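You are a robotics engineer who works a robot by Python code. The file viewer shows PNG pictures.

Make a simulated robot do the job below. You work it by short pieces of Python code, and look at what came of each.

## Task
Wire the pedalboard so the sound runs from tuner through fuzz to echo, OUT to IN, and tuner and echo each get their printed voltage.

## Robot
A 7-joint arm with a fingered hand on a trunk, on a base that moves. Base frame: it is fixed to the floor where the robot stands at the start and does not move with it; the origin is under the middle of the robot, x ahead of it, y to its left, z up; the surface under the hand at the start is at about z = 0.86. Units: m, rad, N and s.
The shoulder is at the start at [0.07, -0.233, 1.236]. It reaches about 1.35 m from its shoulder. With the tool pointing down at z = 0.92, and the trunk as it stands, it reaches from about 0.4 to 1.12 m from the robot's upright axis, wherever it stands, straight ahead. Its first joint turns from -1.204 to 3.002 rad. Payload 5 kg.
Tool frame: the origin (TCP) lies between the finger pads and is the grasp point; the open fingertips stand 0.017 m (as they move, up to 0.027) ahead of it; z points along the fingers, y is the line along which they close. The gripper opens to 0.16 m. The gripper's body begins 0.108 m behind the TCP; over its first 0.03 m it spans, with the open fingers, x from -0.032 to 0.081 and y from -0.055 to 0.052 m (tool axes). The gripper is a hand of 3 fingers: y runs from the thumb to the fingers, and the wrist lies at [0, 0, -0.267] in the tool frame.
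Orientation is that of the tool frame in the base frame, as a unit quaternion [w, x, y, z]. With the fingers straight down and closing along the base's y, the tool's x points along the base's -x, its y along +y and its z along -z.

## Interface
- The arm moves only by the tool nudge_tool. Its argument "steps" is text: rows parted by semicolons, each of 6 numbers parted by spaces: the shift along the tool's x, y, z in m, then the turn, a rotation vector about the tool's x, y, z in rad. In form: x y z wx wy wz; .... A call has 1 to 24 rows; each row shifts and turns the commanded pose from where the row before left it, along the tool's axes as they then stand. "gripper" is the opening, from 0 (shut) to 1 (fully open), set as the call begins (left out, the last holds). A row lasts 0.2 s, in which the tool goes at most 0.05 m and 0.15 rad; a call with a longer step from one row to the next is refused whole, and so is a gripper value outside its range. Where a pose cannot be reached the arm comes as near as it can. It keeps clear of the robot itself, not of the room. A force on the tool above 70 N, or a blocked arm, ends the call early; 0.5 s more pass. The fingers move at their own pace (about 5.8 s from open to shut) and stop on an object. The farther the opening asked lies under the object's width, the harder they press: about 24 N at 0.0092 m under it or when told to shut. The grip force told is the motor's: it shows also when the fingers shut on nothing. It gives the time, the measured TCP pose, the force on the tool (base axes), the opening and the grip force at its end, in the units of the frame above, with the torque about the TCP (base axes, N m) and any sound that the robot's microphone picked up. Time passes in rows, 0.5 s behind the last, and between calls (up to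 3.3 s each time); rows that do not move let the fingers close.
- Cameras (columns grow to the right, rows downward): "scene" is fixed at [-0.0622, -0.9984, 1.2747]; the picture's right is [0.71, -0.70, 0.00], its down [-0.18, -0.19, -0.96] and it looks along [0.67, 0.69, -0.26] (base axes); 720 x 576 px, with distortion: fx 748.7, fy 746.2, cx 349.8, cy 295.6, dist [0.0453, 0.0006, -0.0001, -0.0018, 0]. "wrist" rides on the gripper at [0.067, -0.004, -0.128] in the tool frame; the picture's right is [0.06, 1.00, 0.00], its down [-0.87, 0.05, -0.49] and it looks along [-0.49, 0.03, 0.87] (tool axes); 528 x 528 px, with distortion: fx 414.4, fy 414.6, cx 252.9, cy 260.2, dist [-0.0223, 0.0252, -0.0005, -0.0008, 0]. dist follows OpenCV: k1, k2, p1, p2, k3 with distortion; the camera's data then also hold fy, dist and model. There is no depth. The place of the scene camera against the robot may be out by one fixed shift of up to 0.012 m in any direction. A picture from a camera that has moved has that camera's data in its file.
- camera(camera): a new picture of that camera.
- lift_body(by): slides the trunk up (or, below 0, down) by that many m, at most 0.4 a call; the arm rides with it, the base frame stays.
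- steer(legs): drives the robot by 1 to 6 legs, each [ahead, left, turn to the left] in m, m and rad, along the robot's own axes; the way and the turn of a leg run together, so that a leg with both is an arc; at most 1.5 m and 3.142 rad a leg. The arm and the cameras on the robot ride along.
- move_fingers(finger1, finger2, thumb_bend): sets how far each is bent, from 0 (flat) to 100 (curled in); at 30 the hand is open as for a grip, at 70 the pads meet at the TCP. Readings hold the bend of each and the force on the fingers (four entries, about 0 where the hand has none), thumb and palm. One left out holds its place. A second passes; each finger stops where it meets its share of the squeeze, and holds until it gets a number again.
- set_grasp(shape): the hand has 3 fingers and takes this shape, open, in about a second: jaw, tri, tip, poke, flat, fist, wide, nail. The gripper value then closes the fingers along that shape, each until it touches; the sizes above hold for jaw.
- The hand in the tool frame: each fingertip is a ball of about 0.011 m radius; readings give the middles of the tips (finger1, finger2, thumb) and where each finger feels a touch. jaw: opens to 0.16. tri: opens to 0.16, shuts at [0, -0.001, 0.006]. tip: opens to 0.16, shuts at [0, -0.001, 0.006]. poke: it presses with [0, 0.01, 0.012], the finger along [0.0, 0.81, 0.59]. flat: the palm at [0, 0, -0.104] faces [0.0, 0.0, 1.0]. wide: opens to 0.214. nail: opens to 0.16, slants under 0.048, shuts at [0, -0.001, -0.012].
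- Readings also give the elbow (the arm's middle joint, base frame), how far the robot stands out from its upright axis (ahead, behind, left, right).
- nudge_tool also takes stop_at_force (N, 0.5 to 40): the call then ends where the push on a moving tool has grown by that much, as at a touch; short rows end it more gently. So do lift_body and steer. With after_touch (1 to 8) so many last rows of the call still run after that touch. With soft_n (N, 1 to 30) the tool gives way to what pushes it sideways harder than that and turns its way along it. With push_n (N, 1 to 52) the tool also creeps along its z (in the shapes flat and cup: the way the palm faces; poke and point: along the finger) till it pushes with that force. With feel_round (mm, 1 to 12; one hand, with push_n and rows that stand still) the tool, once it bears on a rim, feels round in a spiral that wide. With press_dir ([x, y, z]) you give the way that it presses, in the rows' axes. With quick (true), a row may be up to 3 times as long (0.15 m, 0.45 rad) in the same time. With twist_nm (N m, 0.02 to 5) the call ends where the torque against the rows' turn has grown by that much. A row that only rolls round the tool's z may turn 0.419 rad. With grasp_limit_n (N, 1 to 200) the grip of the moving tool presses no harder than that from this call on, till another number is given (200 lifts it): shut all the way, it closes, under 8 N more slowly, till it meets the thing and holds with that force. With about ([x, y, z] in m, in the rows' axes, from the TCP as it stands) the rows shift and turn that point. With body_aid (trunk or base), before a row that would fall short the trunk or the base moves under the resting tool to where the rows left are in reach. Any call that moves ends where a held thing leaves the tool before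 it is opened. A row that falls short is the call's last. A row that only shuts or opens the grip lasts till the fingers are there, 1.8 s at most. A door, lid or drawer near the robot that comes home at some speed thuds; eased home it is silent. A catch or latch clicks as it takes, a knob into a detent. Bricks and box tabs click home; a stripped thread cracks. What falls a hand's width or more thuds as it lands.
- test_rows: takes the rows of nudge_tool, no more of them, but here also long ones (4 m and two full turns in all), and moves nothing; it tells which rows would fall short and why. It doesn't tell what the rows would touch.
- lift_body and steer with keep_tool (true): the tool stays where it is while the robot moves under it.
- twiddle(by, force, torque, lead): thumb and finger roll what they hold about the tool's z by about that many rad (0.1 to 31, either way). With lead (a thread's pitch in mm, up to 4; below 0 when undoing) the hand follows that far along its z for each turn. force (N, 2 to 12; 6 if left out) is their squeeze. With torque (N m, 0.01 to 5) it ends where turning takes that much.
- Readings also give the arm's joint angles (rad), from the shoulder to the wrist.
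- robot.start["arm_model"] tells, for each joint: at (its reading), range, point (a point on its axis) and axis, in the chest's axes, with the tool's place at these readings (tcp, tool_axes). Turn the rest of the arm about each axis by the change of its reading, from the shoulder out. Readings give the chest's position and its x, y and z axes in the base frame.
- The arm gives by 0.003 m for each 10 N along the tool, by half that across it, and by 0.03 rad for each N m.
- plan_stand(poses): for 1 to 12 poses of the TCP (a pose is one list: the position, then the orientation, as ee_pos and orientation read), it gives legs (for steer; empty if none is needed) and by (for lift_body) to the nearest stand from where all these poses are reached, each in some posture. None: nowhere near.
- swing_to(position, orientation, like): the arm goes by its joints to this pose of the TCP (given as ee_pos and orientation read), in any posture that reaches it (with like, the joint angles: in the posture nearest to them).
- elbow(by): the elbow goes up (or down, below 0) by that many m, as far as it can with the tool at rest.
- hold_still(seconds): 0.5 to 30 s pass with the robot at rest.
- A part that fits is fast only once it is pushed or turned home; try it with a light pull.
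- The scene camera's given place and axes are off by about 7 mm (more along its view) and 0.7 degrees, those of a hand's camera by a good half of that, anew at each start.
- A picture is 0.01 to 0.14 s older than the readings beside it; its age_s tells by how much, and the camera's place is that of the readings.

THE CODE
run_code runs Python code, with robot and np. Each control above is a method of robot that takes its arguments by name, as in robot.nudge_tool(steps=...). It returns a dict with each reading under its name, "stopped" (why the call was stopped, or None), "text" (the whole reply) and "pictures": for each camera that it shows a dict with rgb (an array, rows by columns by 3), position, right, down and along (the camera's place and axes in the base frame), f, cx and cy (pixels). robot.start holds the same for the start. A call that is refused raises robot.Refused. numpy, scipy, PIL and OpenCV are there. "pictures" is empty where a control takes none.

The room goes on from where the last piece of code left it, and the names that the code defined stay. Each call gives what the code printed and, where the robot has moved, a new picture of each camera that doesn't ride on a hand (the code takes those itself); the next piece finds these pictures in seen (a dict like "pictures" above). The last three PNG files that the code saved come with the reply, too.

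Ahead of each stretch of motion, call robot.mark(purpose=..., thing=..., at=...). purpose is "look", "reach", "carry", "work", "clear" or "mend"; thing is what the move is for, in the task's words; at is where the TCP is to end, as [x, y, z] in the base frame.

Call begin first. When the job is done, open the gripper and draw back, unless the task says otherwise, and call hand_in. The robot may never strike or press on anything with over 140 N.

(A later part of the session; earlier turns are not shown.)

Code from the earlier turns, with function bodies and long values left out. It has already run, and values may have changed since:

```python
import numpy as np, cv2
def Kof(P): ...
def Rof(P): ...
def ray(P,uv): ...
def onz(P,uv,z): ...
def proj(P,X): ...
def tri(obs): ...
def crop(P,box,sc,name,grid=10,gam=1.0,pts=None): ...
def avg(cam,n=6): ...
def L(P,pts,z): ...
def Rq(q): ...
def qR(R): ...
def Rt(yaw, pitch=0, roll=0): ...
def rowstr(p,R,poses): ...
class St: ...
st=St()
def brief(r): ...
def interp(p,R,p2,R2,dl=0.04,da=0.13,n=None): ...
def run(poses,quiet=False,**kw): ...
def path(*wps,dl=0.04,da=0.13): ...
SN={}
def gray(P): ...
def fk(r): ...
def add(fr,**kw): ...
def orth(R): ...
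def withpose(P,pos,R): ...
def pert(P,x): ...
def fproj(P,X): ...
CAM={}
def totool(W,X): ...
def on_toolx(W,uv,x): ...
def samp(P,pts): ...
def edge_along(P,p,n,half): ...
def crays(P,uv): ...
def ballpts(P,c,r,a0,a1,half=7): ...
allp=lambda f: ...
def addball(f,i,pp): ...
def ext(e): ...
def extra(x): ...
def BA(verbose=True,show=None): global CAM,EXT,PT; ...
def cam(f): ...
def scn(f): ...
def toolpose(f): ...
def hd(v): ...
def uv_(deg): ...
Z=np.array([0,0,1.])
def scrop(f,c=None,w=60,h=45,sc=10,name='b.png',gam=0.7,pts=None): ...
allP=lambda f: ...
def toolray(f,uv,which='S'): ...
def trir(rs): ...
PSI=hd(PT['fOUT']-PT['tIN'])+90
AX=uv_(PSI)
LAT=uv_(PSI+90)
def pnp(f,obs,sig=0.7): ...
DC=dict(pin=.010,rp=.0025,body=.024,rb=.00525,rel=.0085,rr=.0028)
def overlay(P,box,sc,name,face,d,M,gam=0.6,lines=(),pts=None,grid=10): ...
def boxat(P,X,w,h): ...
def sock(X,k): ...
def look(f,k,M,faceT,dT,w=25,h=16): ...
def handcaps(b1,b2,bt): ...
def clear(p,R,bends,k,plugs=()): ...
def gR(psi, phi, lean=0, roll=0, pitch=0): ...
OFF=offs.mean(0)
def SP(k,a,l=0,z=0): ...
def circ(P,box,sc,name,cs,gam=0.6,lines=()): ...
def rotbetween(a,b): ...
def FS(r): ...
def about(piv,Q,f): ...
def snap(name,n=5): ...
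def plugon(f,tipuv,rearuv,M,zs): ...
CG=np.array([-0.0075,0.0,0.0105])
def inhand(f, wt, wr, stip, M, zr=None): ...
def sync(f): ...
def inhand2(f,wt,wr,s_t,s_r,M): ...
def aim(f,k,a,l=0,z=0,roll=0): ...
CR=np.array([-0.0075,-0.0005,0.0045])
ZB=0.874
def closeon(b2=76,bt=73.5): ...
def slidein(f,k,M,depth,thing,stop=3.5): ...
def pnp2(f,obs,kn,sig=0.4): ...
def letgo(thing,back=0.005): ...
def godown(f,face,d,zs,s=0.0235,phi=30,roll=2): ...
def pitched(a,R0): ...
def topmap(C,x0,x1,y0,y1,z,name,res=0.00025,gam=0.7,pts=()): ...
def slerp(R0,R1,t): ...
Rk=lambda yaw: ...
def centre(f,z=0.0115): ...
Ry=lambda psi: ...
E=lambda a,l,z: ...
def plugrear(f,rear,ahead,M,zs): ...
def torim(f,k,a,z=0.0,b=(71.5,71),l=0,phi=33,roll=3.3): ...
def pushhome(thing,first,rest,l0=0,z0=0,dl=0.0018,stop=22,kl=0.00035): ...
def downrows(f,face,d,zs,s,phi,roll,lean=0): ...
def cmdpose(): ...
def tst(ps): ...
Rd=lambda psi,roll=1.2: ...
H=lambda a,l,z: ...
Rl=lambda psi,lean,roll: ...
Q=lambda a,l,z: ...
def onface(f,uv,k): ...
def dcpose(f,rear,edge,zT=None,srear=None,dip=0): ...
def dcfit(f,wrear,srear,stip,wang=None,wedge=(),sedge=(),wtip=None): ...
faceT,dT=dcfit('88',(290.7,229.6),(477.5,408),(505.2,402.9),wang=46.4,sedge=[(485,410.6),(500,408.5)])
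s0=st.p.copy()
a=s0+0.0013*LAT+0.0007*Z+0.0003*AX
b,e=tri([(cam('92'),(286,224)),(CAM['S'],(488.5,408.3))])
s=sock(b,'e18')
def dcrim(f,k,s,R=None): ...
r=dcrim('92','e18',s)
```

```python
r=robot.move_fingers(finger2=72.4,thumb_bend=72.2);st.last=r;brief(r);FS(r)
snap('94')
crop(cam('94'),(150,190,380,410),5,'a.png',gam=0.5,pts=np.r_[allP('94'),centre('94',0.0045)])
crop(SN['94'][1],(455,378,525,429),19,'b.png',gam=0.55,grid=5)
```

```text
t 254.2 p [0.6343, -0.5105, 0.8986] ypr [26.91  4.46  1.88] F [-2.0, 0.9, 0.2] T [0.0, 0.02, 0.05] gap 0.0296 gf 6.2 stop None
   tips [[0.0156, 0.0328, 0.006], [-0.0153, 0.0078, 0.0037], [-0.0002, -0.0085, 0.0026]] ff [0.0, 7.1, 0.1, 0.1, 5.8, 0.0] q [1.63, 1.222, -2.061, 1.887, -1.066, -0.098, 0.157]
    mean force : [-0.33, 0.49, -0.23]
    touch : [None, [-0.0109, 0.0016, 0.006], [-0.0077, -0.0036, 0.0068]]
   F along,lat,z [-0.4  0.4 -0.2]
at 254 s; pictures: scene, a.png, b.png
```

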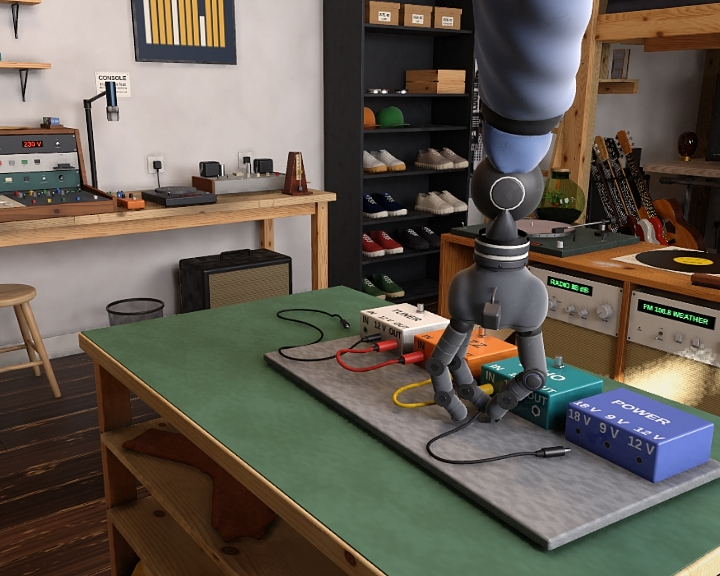

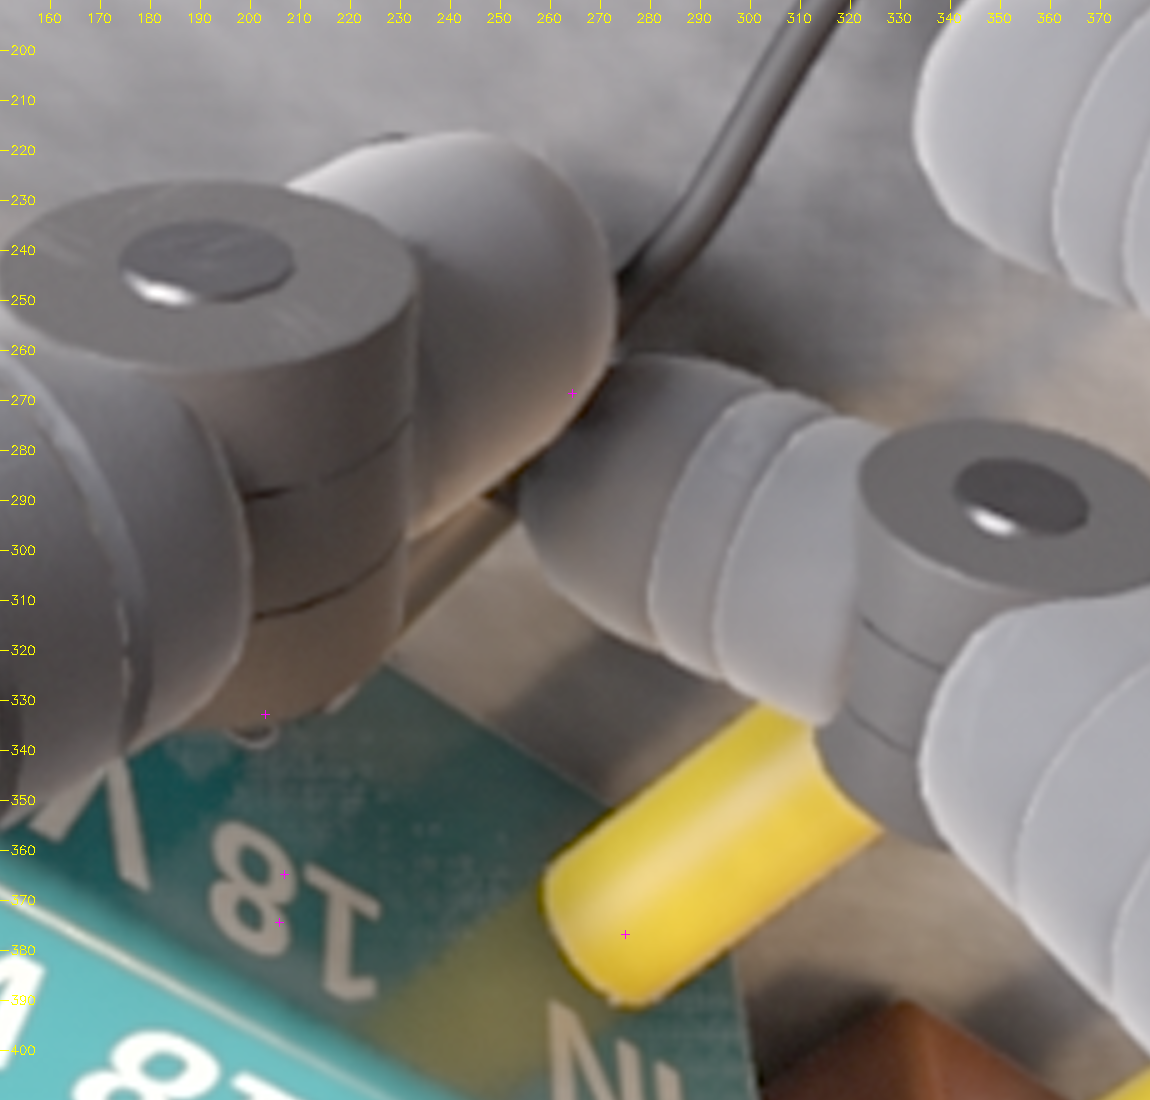

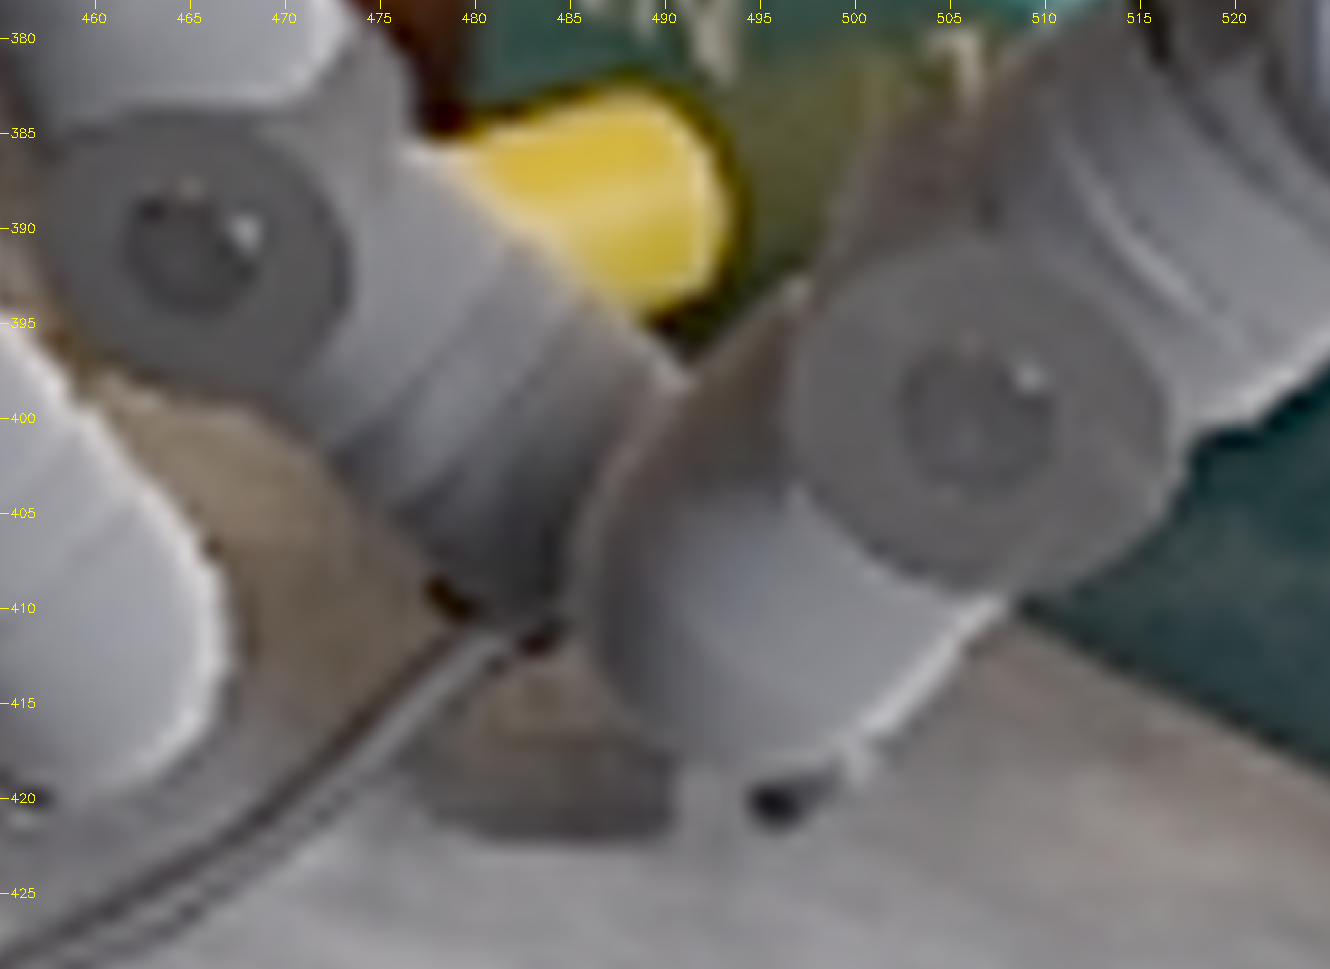

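```python
r=pushhome('short power lead',0.0035,[0.004,0.004,0.003],l0=0.0,z0=0.0024,dl=0.0014,stop=16)
print(sock(np.array(r['ee_pos']),'e18'),r['fingertips'])
snap('95')
crop(cam('95'),(150,190,380,410),5,'a.png',gam=0.5,pts=np.r_[allP('95'),centre('95',0.0045)])
crop(SN['95'][1],(455,372,595,472),9,'b.png',gam=0.55,grid=10)
```

```text
F along,lat,z [-1.3  1.1  1.3]
   [0.0, 0.7, 0.0, 0.1, 0.5, 0.0] [None, [-0.015, -0.0007, 0.0092], [-0.0094, -0.0072, 0.0067]] None None
[-41.42  -7.36   6.6 ] [[0.0156, 0.0328, 0.006], [-0.0153, 0.0078, 0.0037], [0.0005, -0.0102, 0.0018]]
at 256 s; pictures: scene, a.png, b.png
```

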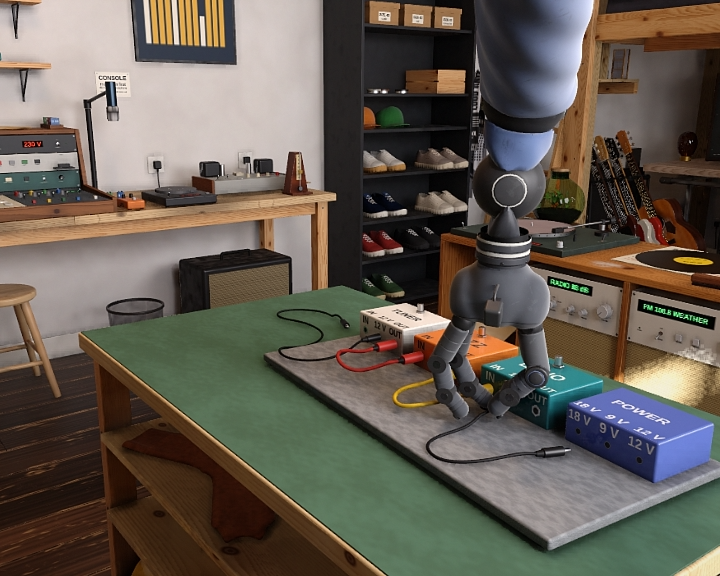

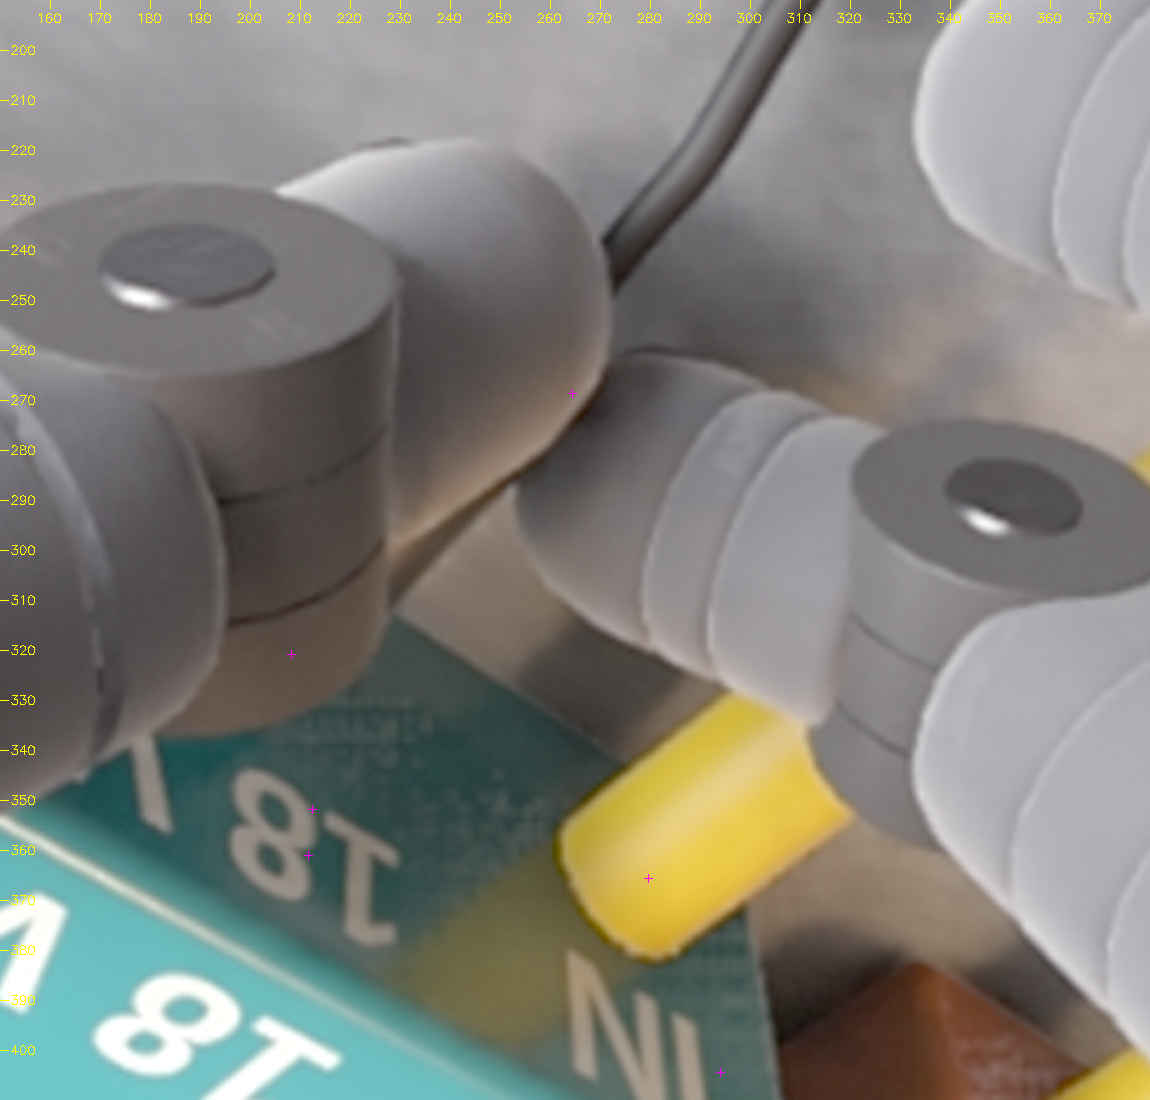

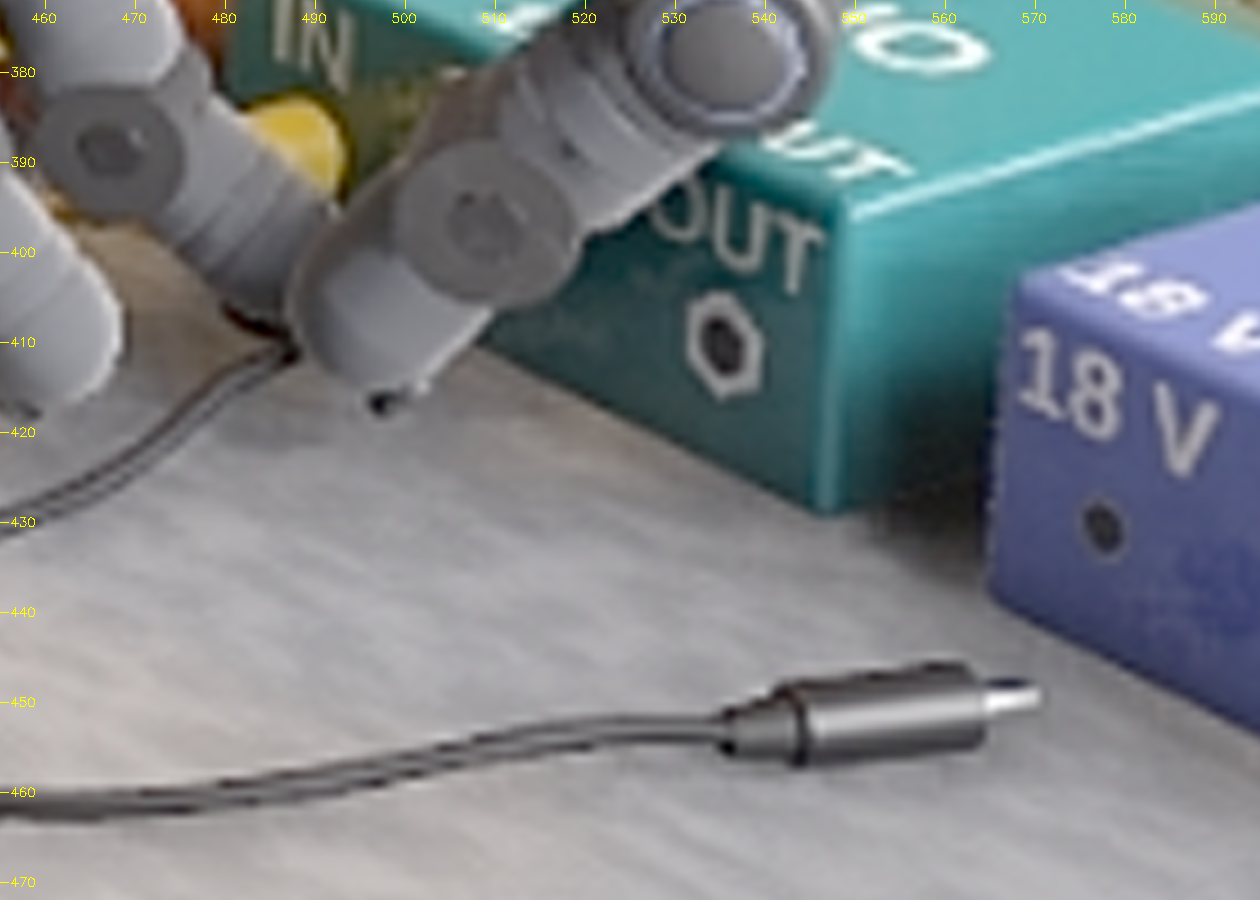

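```python
robot.mark(purpose='mend',thing='short power lead',at=(st.p-0.003*AX-0.005*Z).tolist())
r=robot.move_fingers(finger2=69.3,thumb_bend=69.8);st.last=r;brief(r)
r=run(path((st.p-0.003*AX-0.0015*Z,None,0.004)),quiet=True);FS(r)
snap('96');SN['96']=(SN['96'][0],avg('scene',6))
crop(cam('96'),(150,190,380,410),5,'a.png',gam=0.5,pts=np.r_[allP('96'),centre('96',0.0045)])
crop(SN['96'][1],(455,378,525,429),19,'b.png',gam=0.45,grid=5)
```

```text
t 256.6 p [0.6388, -0.5101, 0.9002] ypr [26.89  4.57  1.85] F [1.0, 0.4, -0.6] T [0.0, -0.02, 0.02] gap 0.0348 gf 0.0 stop None
   tips [[0.0156, 0.0328, 0.006], [-0.0146, 0.0133, 0.0064], [0.0002, -0.0141, 0.0047]] ff [0.0, 0.0, 0.0, 0.0, 0.0, 0.1] q [1.63, 1.218, -2.058, 1.881, -1.07, -0.094, 0.157]
    mean force : [-0.29, -0.12, 0.38]
   F along,lat,z [ 0.4 -0.2  0.1]
frames used 4
at 257 s; pictures: scene, a.png, b.png
```

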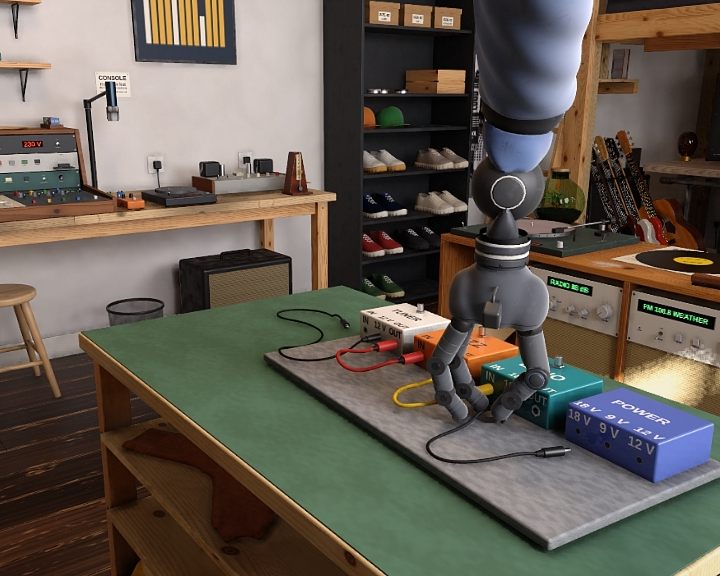

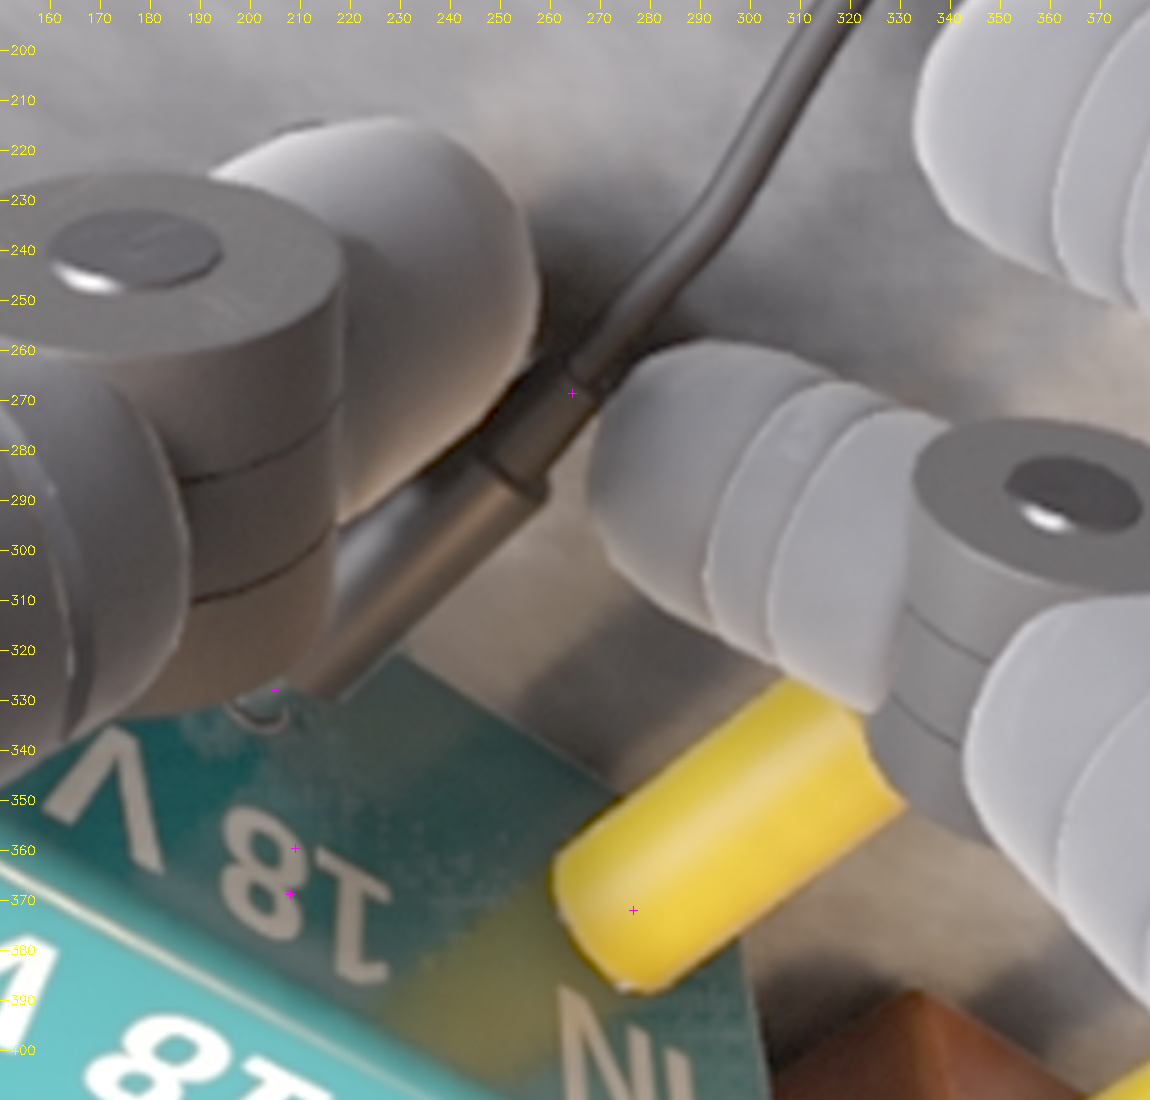

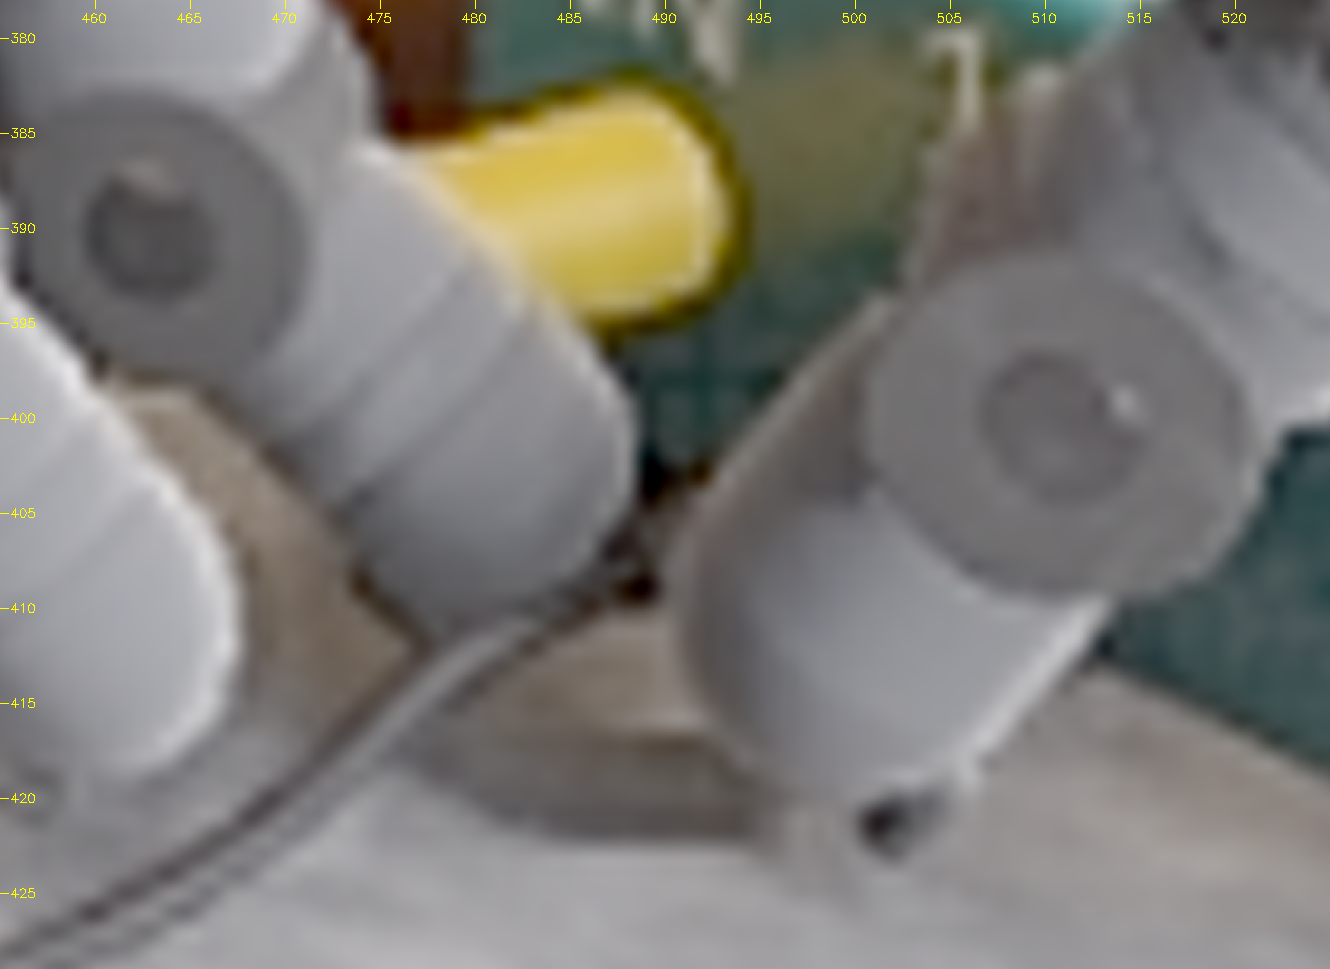

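```python
r=run(path((st.p-0.0034*Z-0.0003*AX,None,0.0018)),quiet=True,stop_at_force=3);FS(r);print(r['stopped'])
r=robot.move_fingers(finger2=73.2,thumb_bend=73.2);st.last=r;brief(r);FS(r)
snap('97')
crop(cam('97'),(150,190,380,410),5,'a.png',gam=0.5,pts=np.r_[allP('97'),centre('97',0.0045)])
crop(SN['97'][1],(455,378,525,429),19,'b.png',gam=0.5,grid=5)
```

```text
F along,lat,z [-0.2 -0.  -0.2]
None
t 259.1 p [0.6363, -0.5103, 0.8958] ypr [26.89  4.57  1.85] F [1.6, 0.9, 0.4] T [-0.01, -0.06, -0.02] gap 0.0269 gf 12.4 stop None
   tips [[0.0156, 0.0328, 0.006], [-0.0147, 0.0105, 0.0039], [0.0002, -0.0057, 0.0029]] ff [0.0, 13.0, 0.1, 0.0, 11.8, 0.0] q [1.623, 1.22, -2.058, 1.881, -1.063, -0.099, 0.155]
    mean force : [0.36, -0.28, 0.09]
    touch : [None, [-0.0107, 0.0036, 0.0045], [-0.0068, 0.0, 0.003]]
   F along,lat,z [ 0.4 -0.2  0.1]
at 259 s; pictures: scene, a.png, b.png
```

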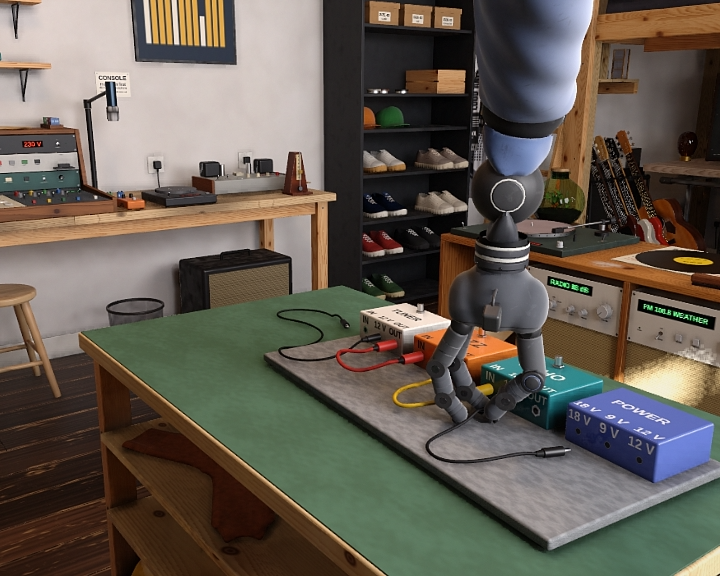

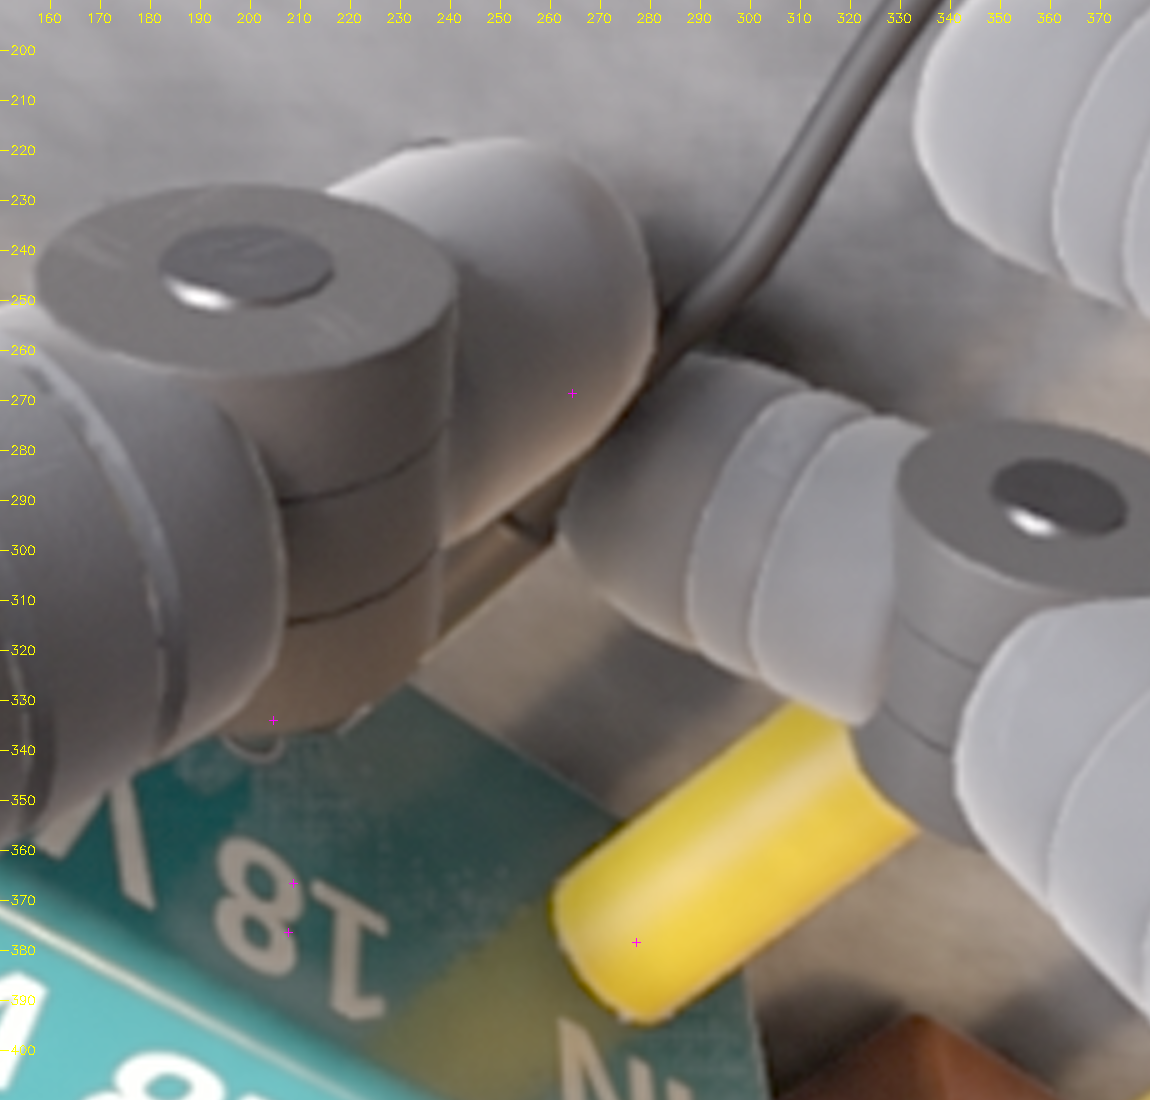

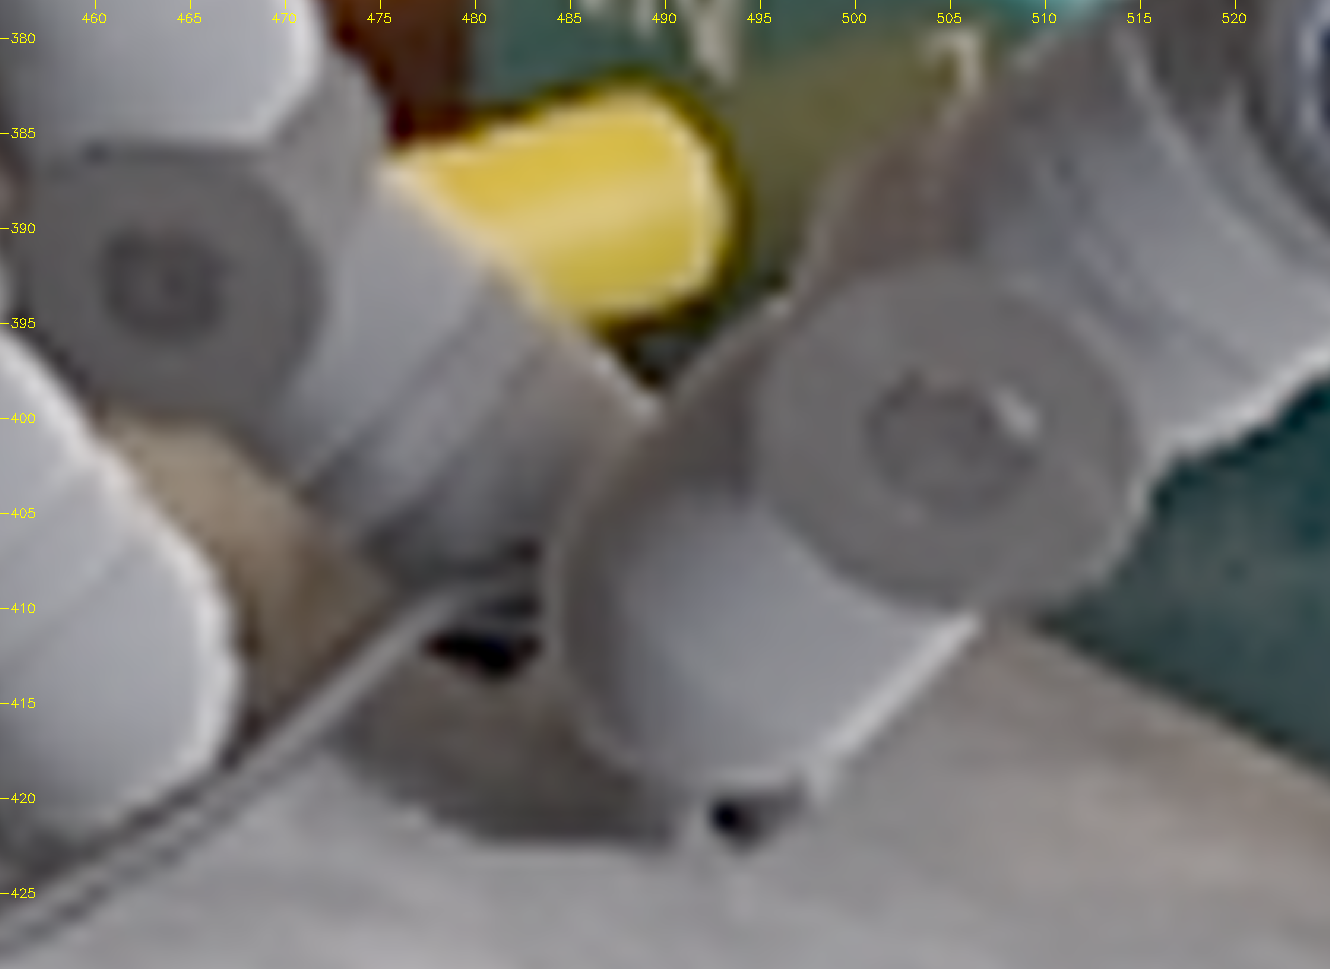

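```python
pnp2('97',dict(e8a=(202.3,366.6),e8b=(201.3,377.3)),[((199.3,243),.0128,(504.6,401.5)),((362,289.5),-.004,(463.4,393))],sig=.3)
tp,tR=toolpose('97');s=sock(tp+tR@np.array([-0.008,0.002,0.0036]),'e18');print(s)
r=pushhome('short power lead',0.0035,[0.004,0.004,0.002],l0=-s[1]/1000,z0=float(np.clip(-s[2]/1000,-.002,.002)),dl=0.0014,stop=16)
print(sock(np.array(r['ee_pos']),'e18'),r['fingertips'])
snap('98')
crop(cam('98'),(150,190,380,410),5,'a.png',gam=0.5,pts=np.r_[allP('98'),centre('98',0.0045)])
crop(SN['98'][1],(455,372,595,472),9,'b.png',gam=0.55,grid=10)
```

```text
pnp [ 0.002  -0.0001  0.0003  0.0001  0.0015  0.    ] [ 0.2  1.5 -0.1 -1.6  0.6  0.4 -0.7  0.2]
[-39.28   1.19  -1.75]
   F along,lat,z [-3.1 -0.2  1. ]
   [0.0, 14.2, 0.0, 0.1, 13.1, 0.0] [None, [-0.0112, 0.0056, 0.0034], [-0.0072, 0.0022, 0.0031]] None None
   F along,lat,z [-8.3  0.2 -0.2]
   [0.0, 14.5, 0.0, 0.0, 14.0, 0.0] [None, [-0.0107, 0.0073, 0.0045], [-0.0071, 0.0031, 0.0027]] None None
   F along,lat,z [-8.2  3.5  0.4]
   [0.1, 7.1, 0.1, 0.0, 2.6, 0.0] [None, [-0.014, 0.0015, 0.0035], [-0.0092, -0.009, 0.0035]] snap None
[-35.54  -6.66   3.5 ] [[0.0156, 0.0328, 0.006], [-0.0155, 0.0082, 0.0035], [0.0003, -0.0136, 0.003]]
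frames used 3
at 263 s; pictures: scene, a.png, b.png
```

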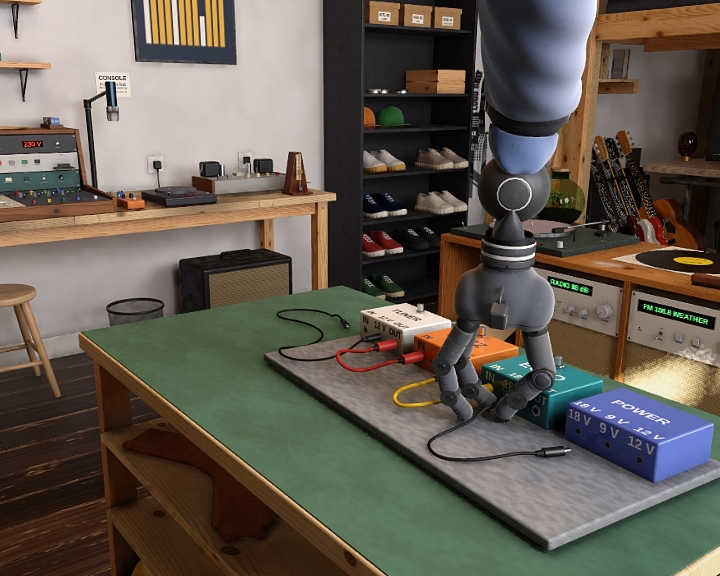

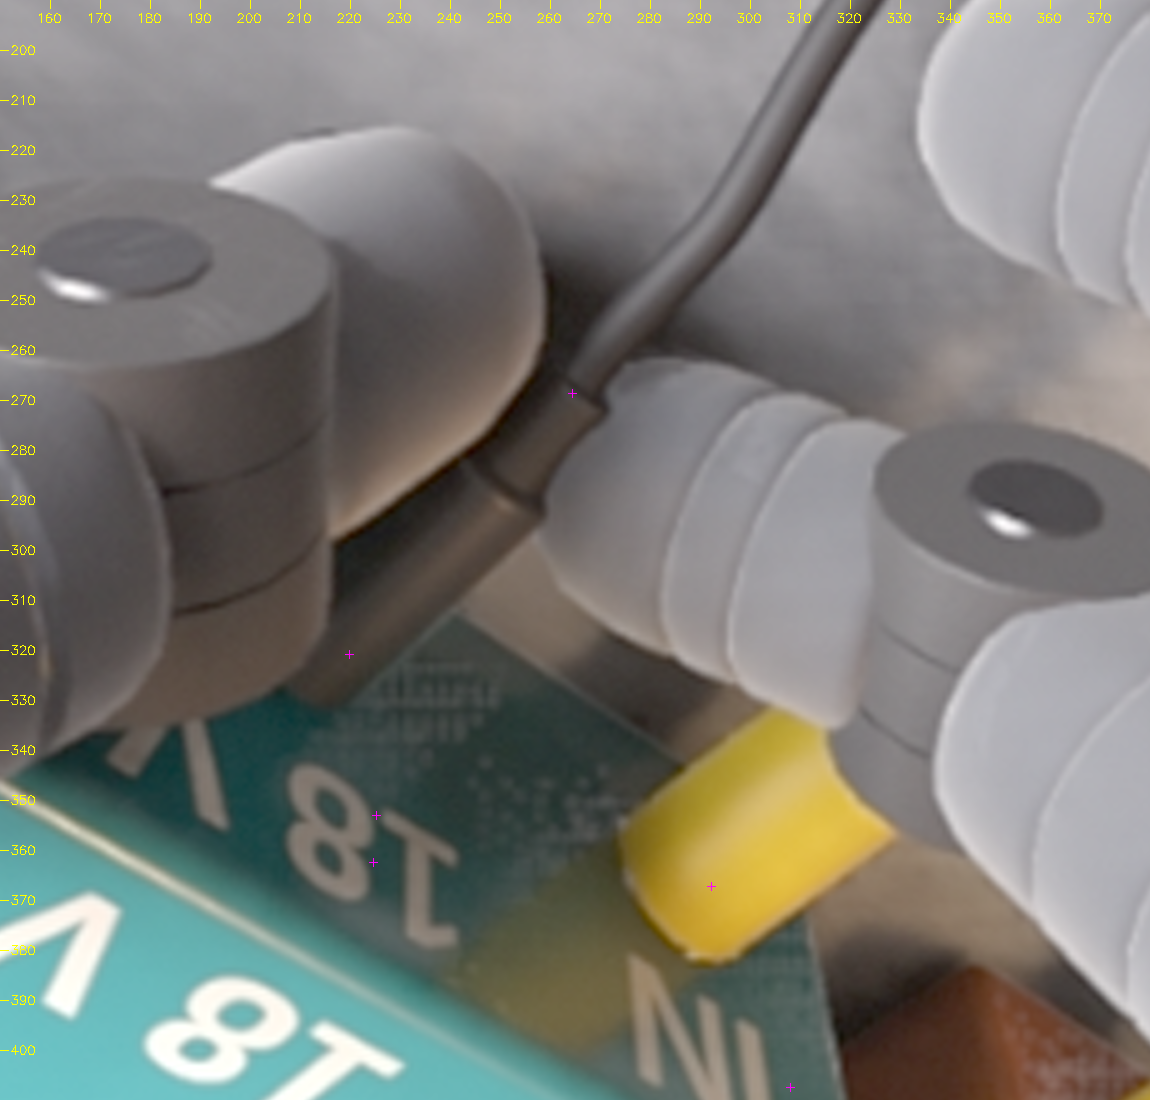

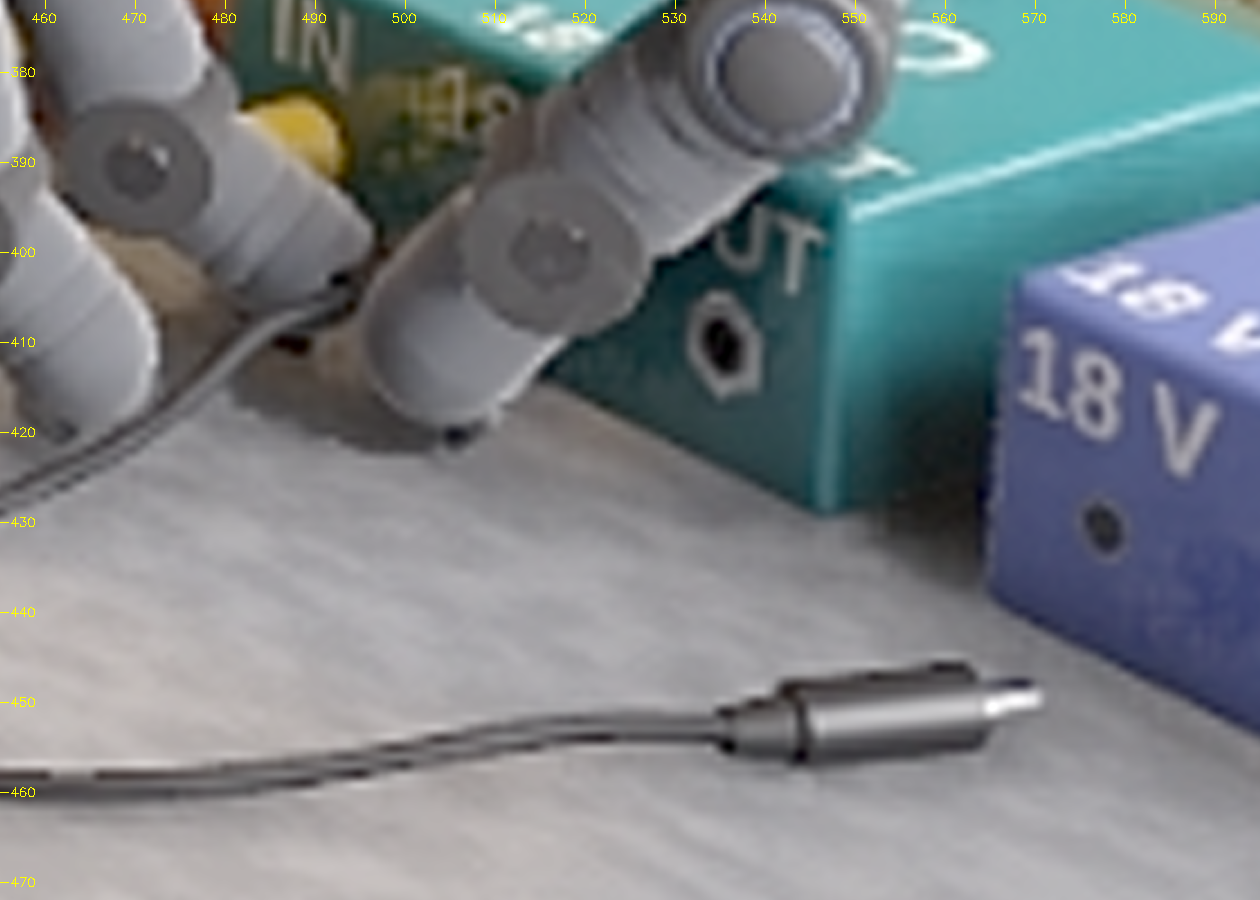

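```python
t=onz(CAM['S'],(568.8,449.2),ZB+0.005);b=onz(CAM['S'],(535.8,453.5),ZB+0.0065);Bd=t-b;Bd[2]=0;print(np.linalg.norm(Bd));Bd/=np.linalg.norm(Bd);Bface=t-0.0075*Bd;print(hd(Bd)-PSI,sock(Bface,'p18'))
robot.mark(purpose='clear',thing='short power lead',at=(st.p+0.025*Z-0.012*AX).tolist())
r=run(path((st.p-0.0035*AX,None,0.005)),quiet=True);FS(r)
r=robot.move_fingers(finger1=60,finger2=67.5,thumb_bend=67.3);st.last=r;brief(r)
R=gR(hd(Bd),31,1.5,2);p=Bface-0.019*Bd-R@CG;p[2]=ZB+0.0195+0.02;p=p+OFF
robot.mark(purpose='reach',thing='short power lead',at=(p-0.021*Z).tolist())
ps=path((st.p+0.024*Z-0.008*AX,None,0.013),(0.5*(st.p+p)+0.022*Z-0.008*AX,slerp(st.R,R,0.5),0.03),(p,R,0.02))
if tst(ps):
    r=run(ps)
    snap('99')
    crop(cam('99'),(0,0,528,528),2,'b.png',grid=50,gam=0.7,pts=allP('99'))
    overlay(cam('99'),(130,170,350,420),5,'a.png',Bface,Bd,DC,pts=allP('99'))
    scrop('99',w=90,h=60,sc=8,name='c.png')
```

```text
0.04198710539841586
-13.837082844502532 [-26.64  -4.27 -15.  ]
   F along,lat,z [-4.1  2.6 -0.4]
t 264.8 p [0.6437, -0.5117, 0.8982] ypr [26.77  4.59  1.97] F [-0.5, 0.4, -0.2] T [0.02, -0.02, -0.04] gap 0.035 gf 0.1 stop None
   tips [[0.0146, 0.0306, 0.0057], [-0.0151, 0.0164, 0.0053], [-0.0003, -0.0159, 0.0044]] ff [0.0, 0.0, 0.1, 0.1, 0.0, 0.0] q [1.621, 1.211, -2.051, 1.866, -1.066, -0.091, 0.15]
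    mean force : [-1.11, 1.07, -0.05]
7 every row is in reach
t 266.8 p [0.6088, -0.6075, 0.9161] ypr [5.71 2.47 1.14] F [0.0, 0.0, -0.2] T [0.02, -0.01, -0.01] gap 0.0359 gf 0.0 stop None
   tips [[0.0146, 0.0306, 0.0057], [-0.0151, 0.0164, 0.0053], [0.0005, -0.0176, 0.0048]] ff [0.0, 0.0, 0.0, 0.0, 0.1, 0.0] q [1.623, 1.346, -2.004, 1.831, -1.148, -0.087, 0.363]
    joints allow a turn about the tool's z of : [2.618, -3.316]
frames used 4
at 267 s; pictures: scene, b.png, a.png, c.png
```

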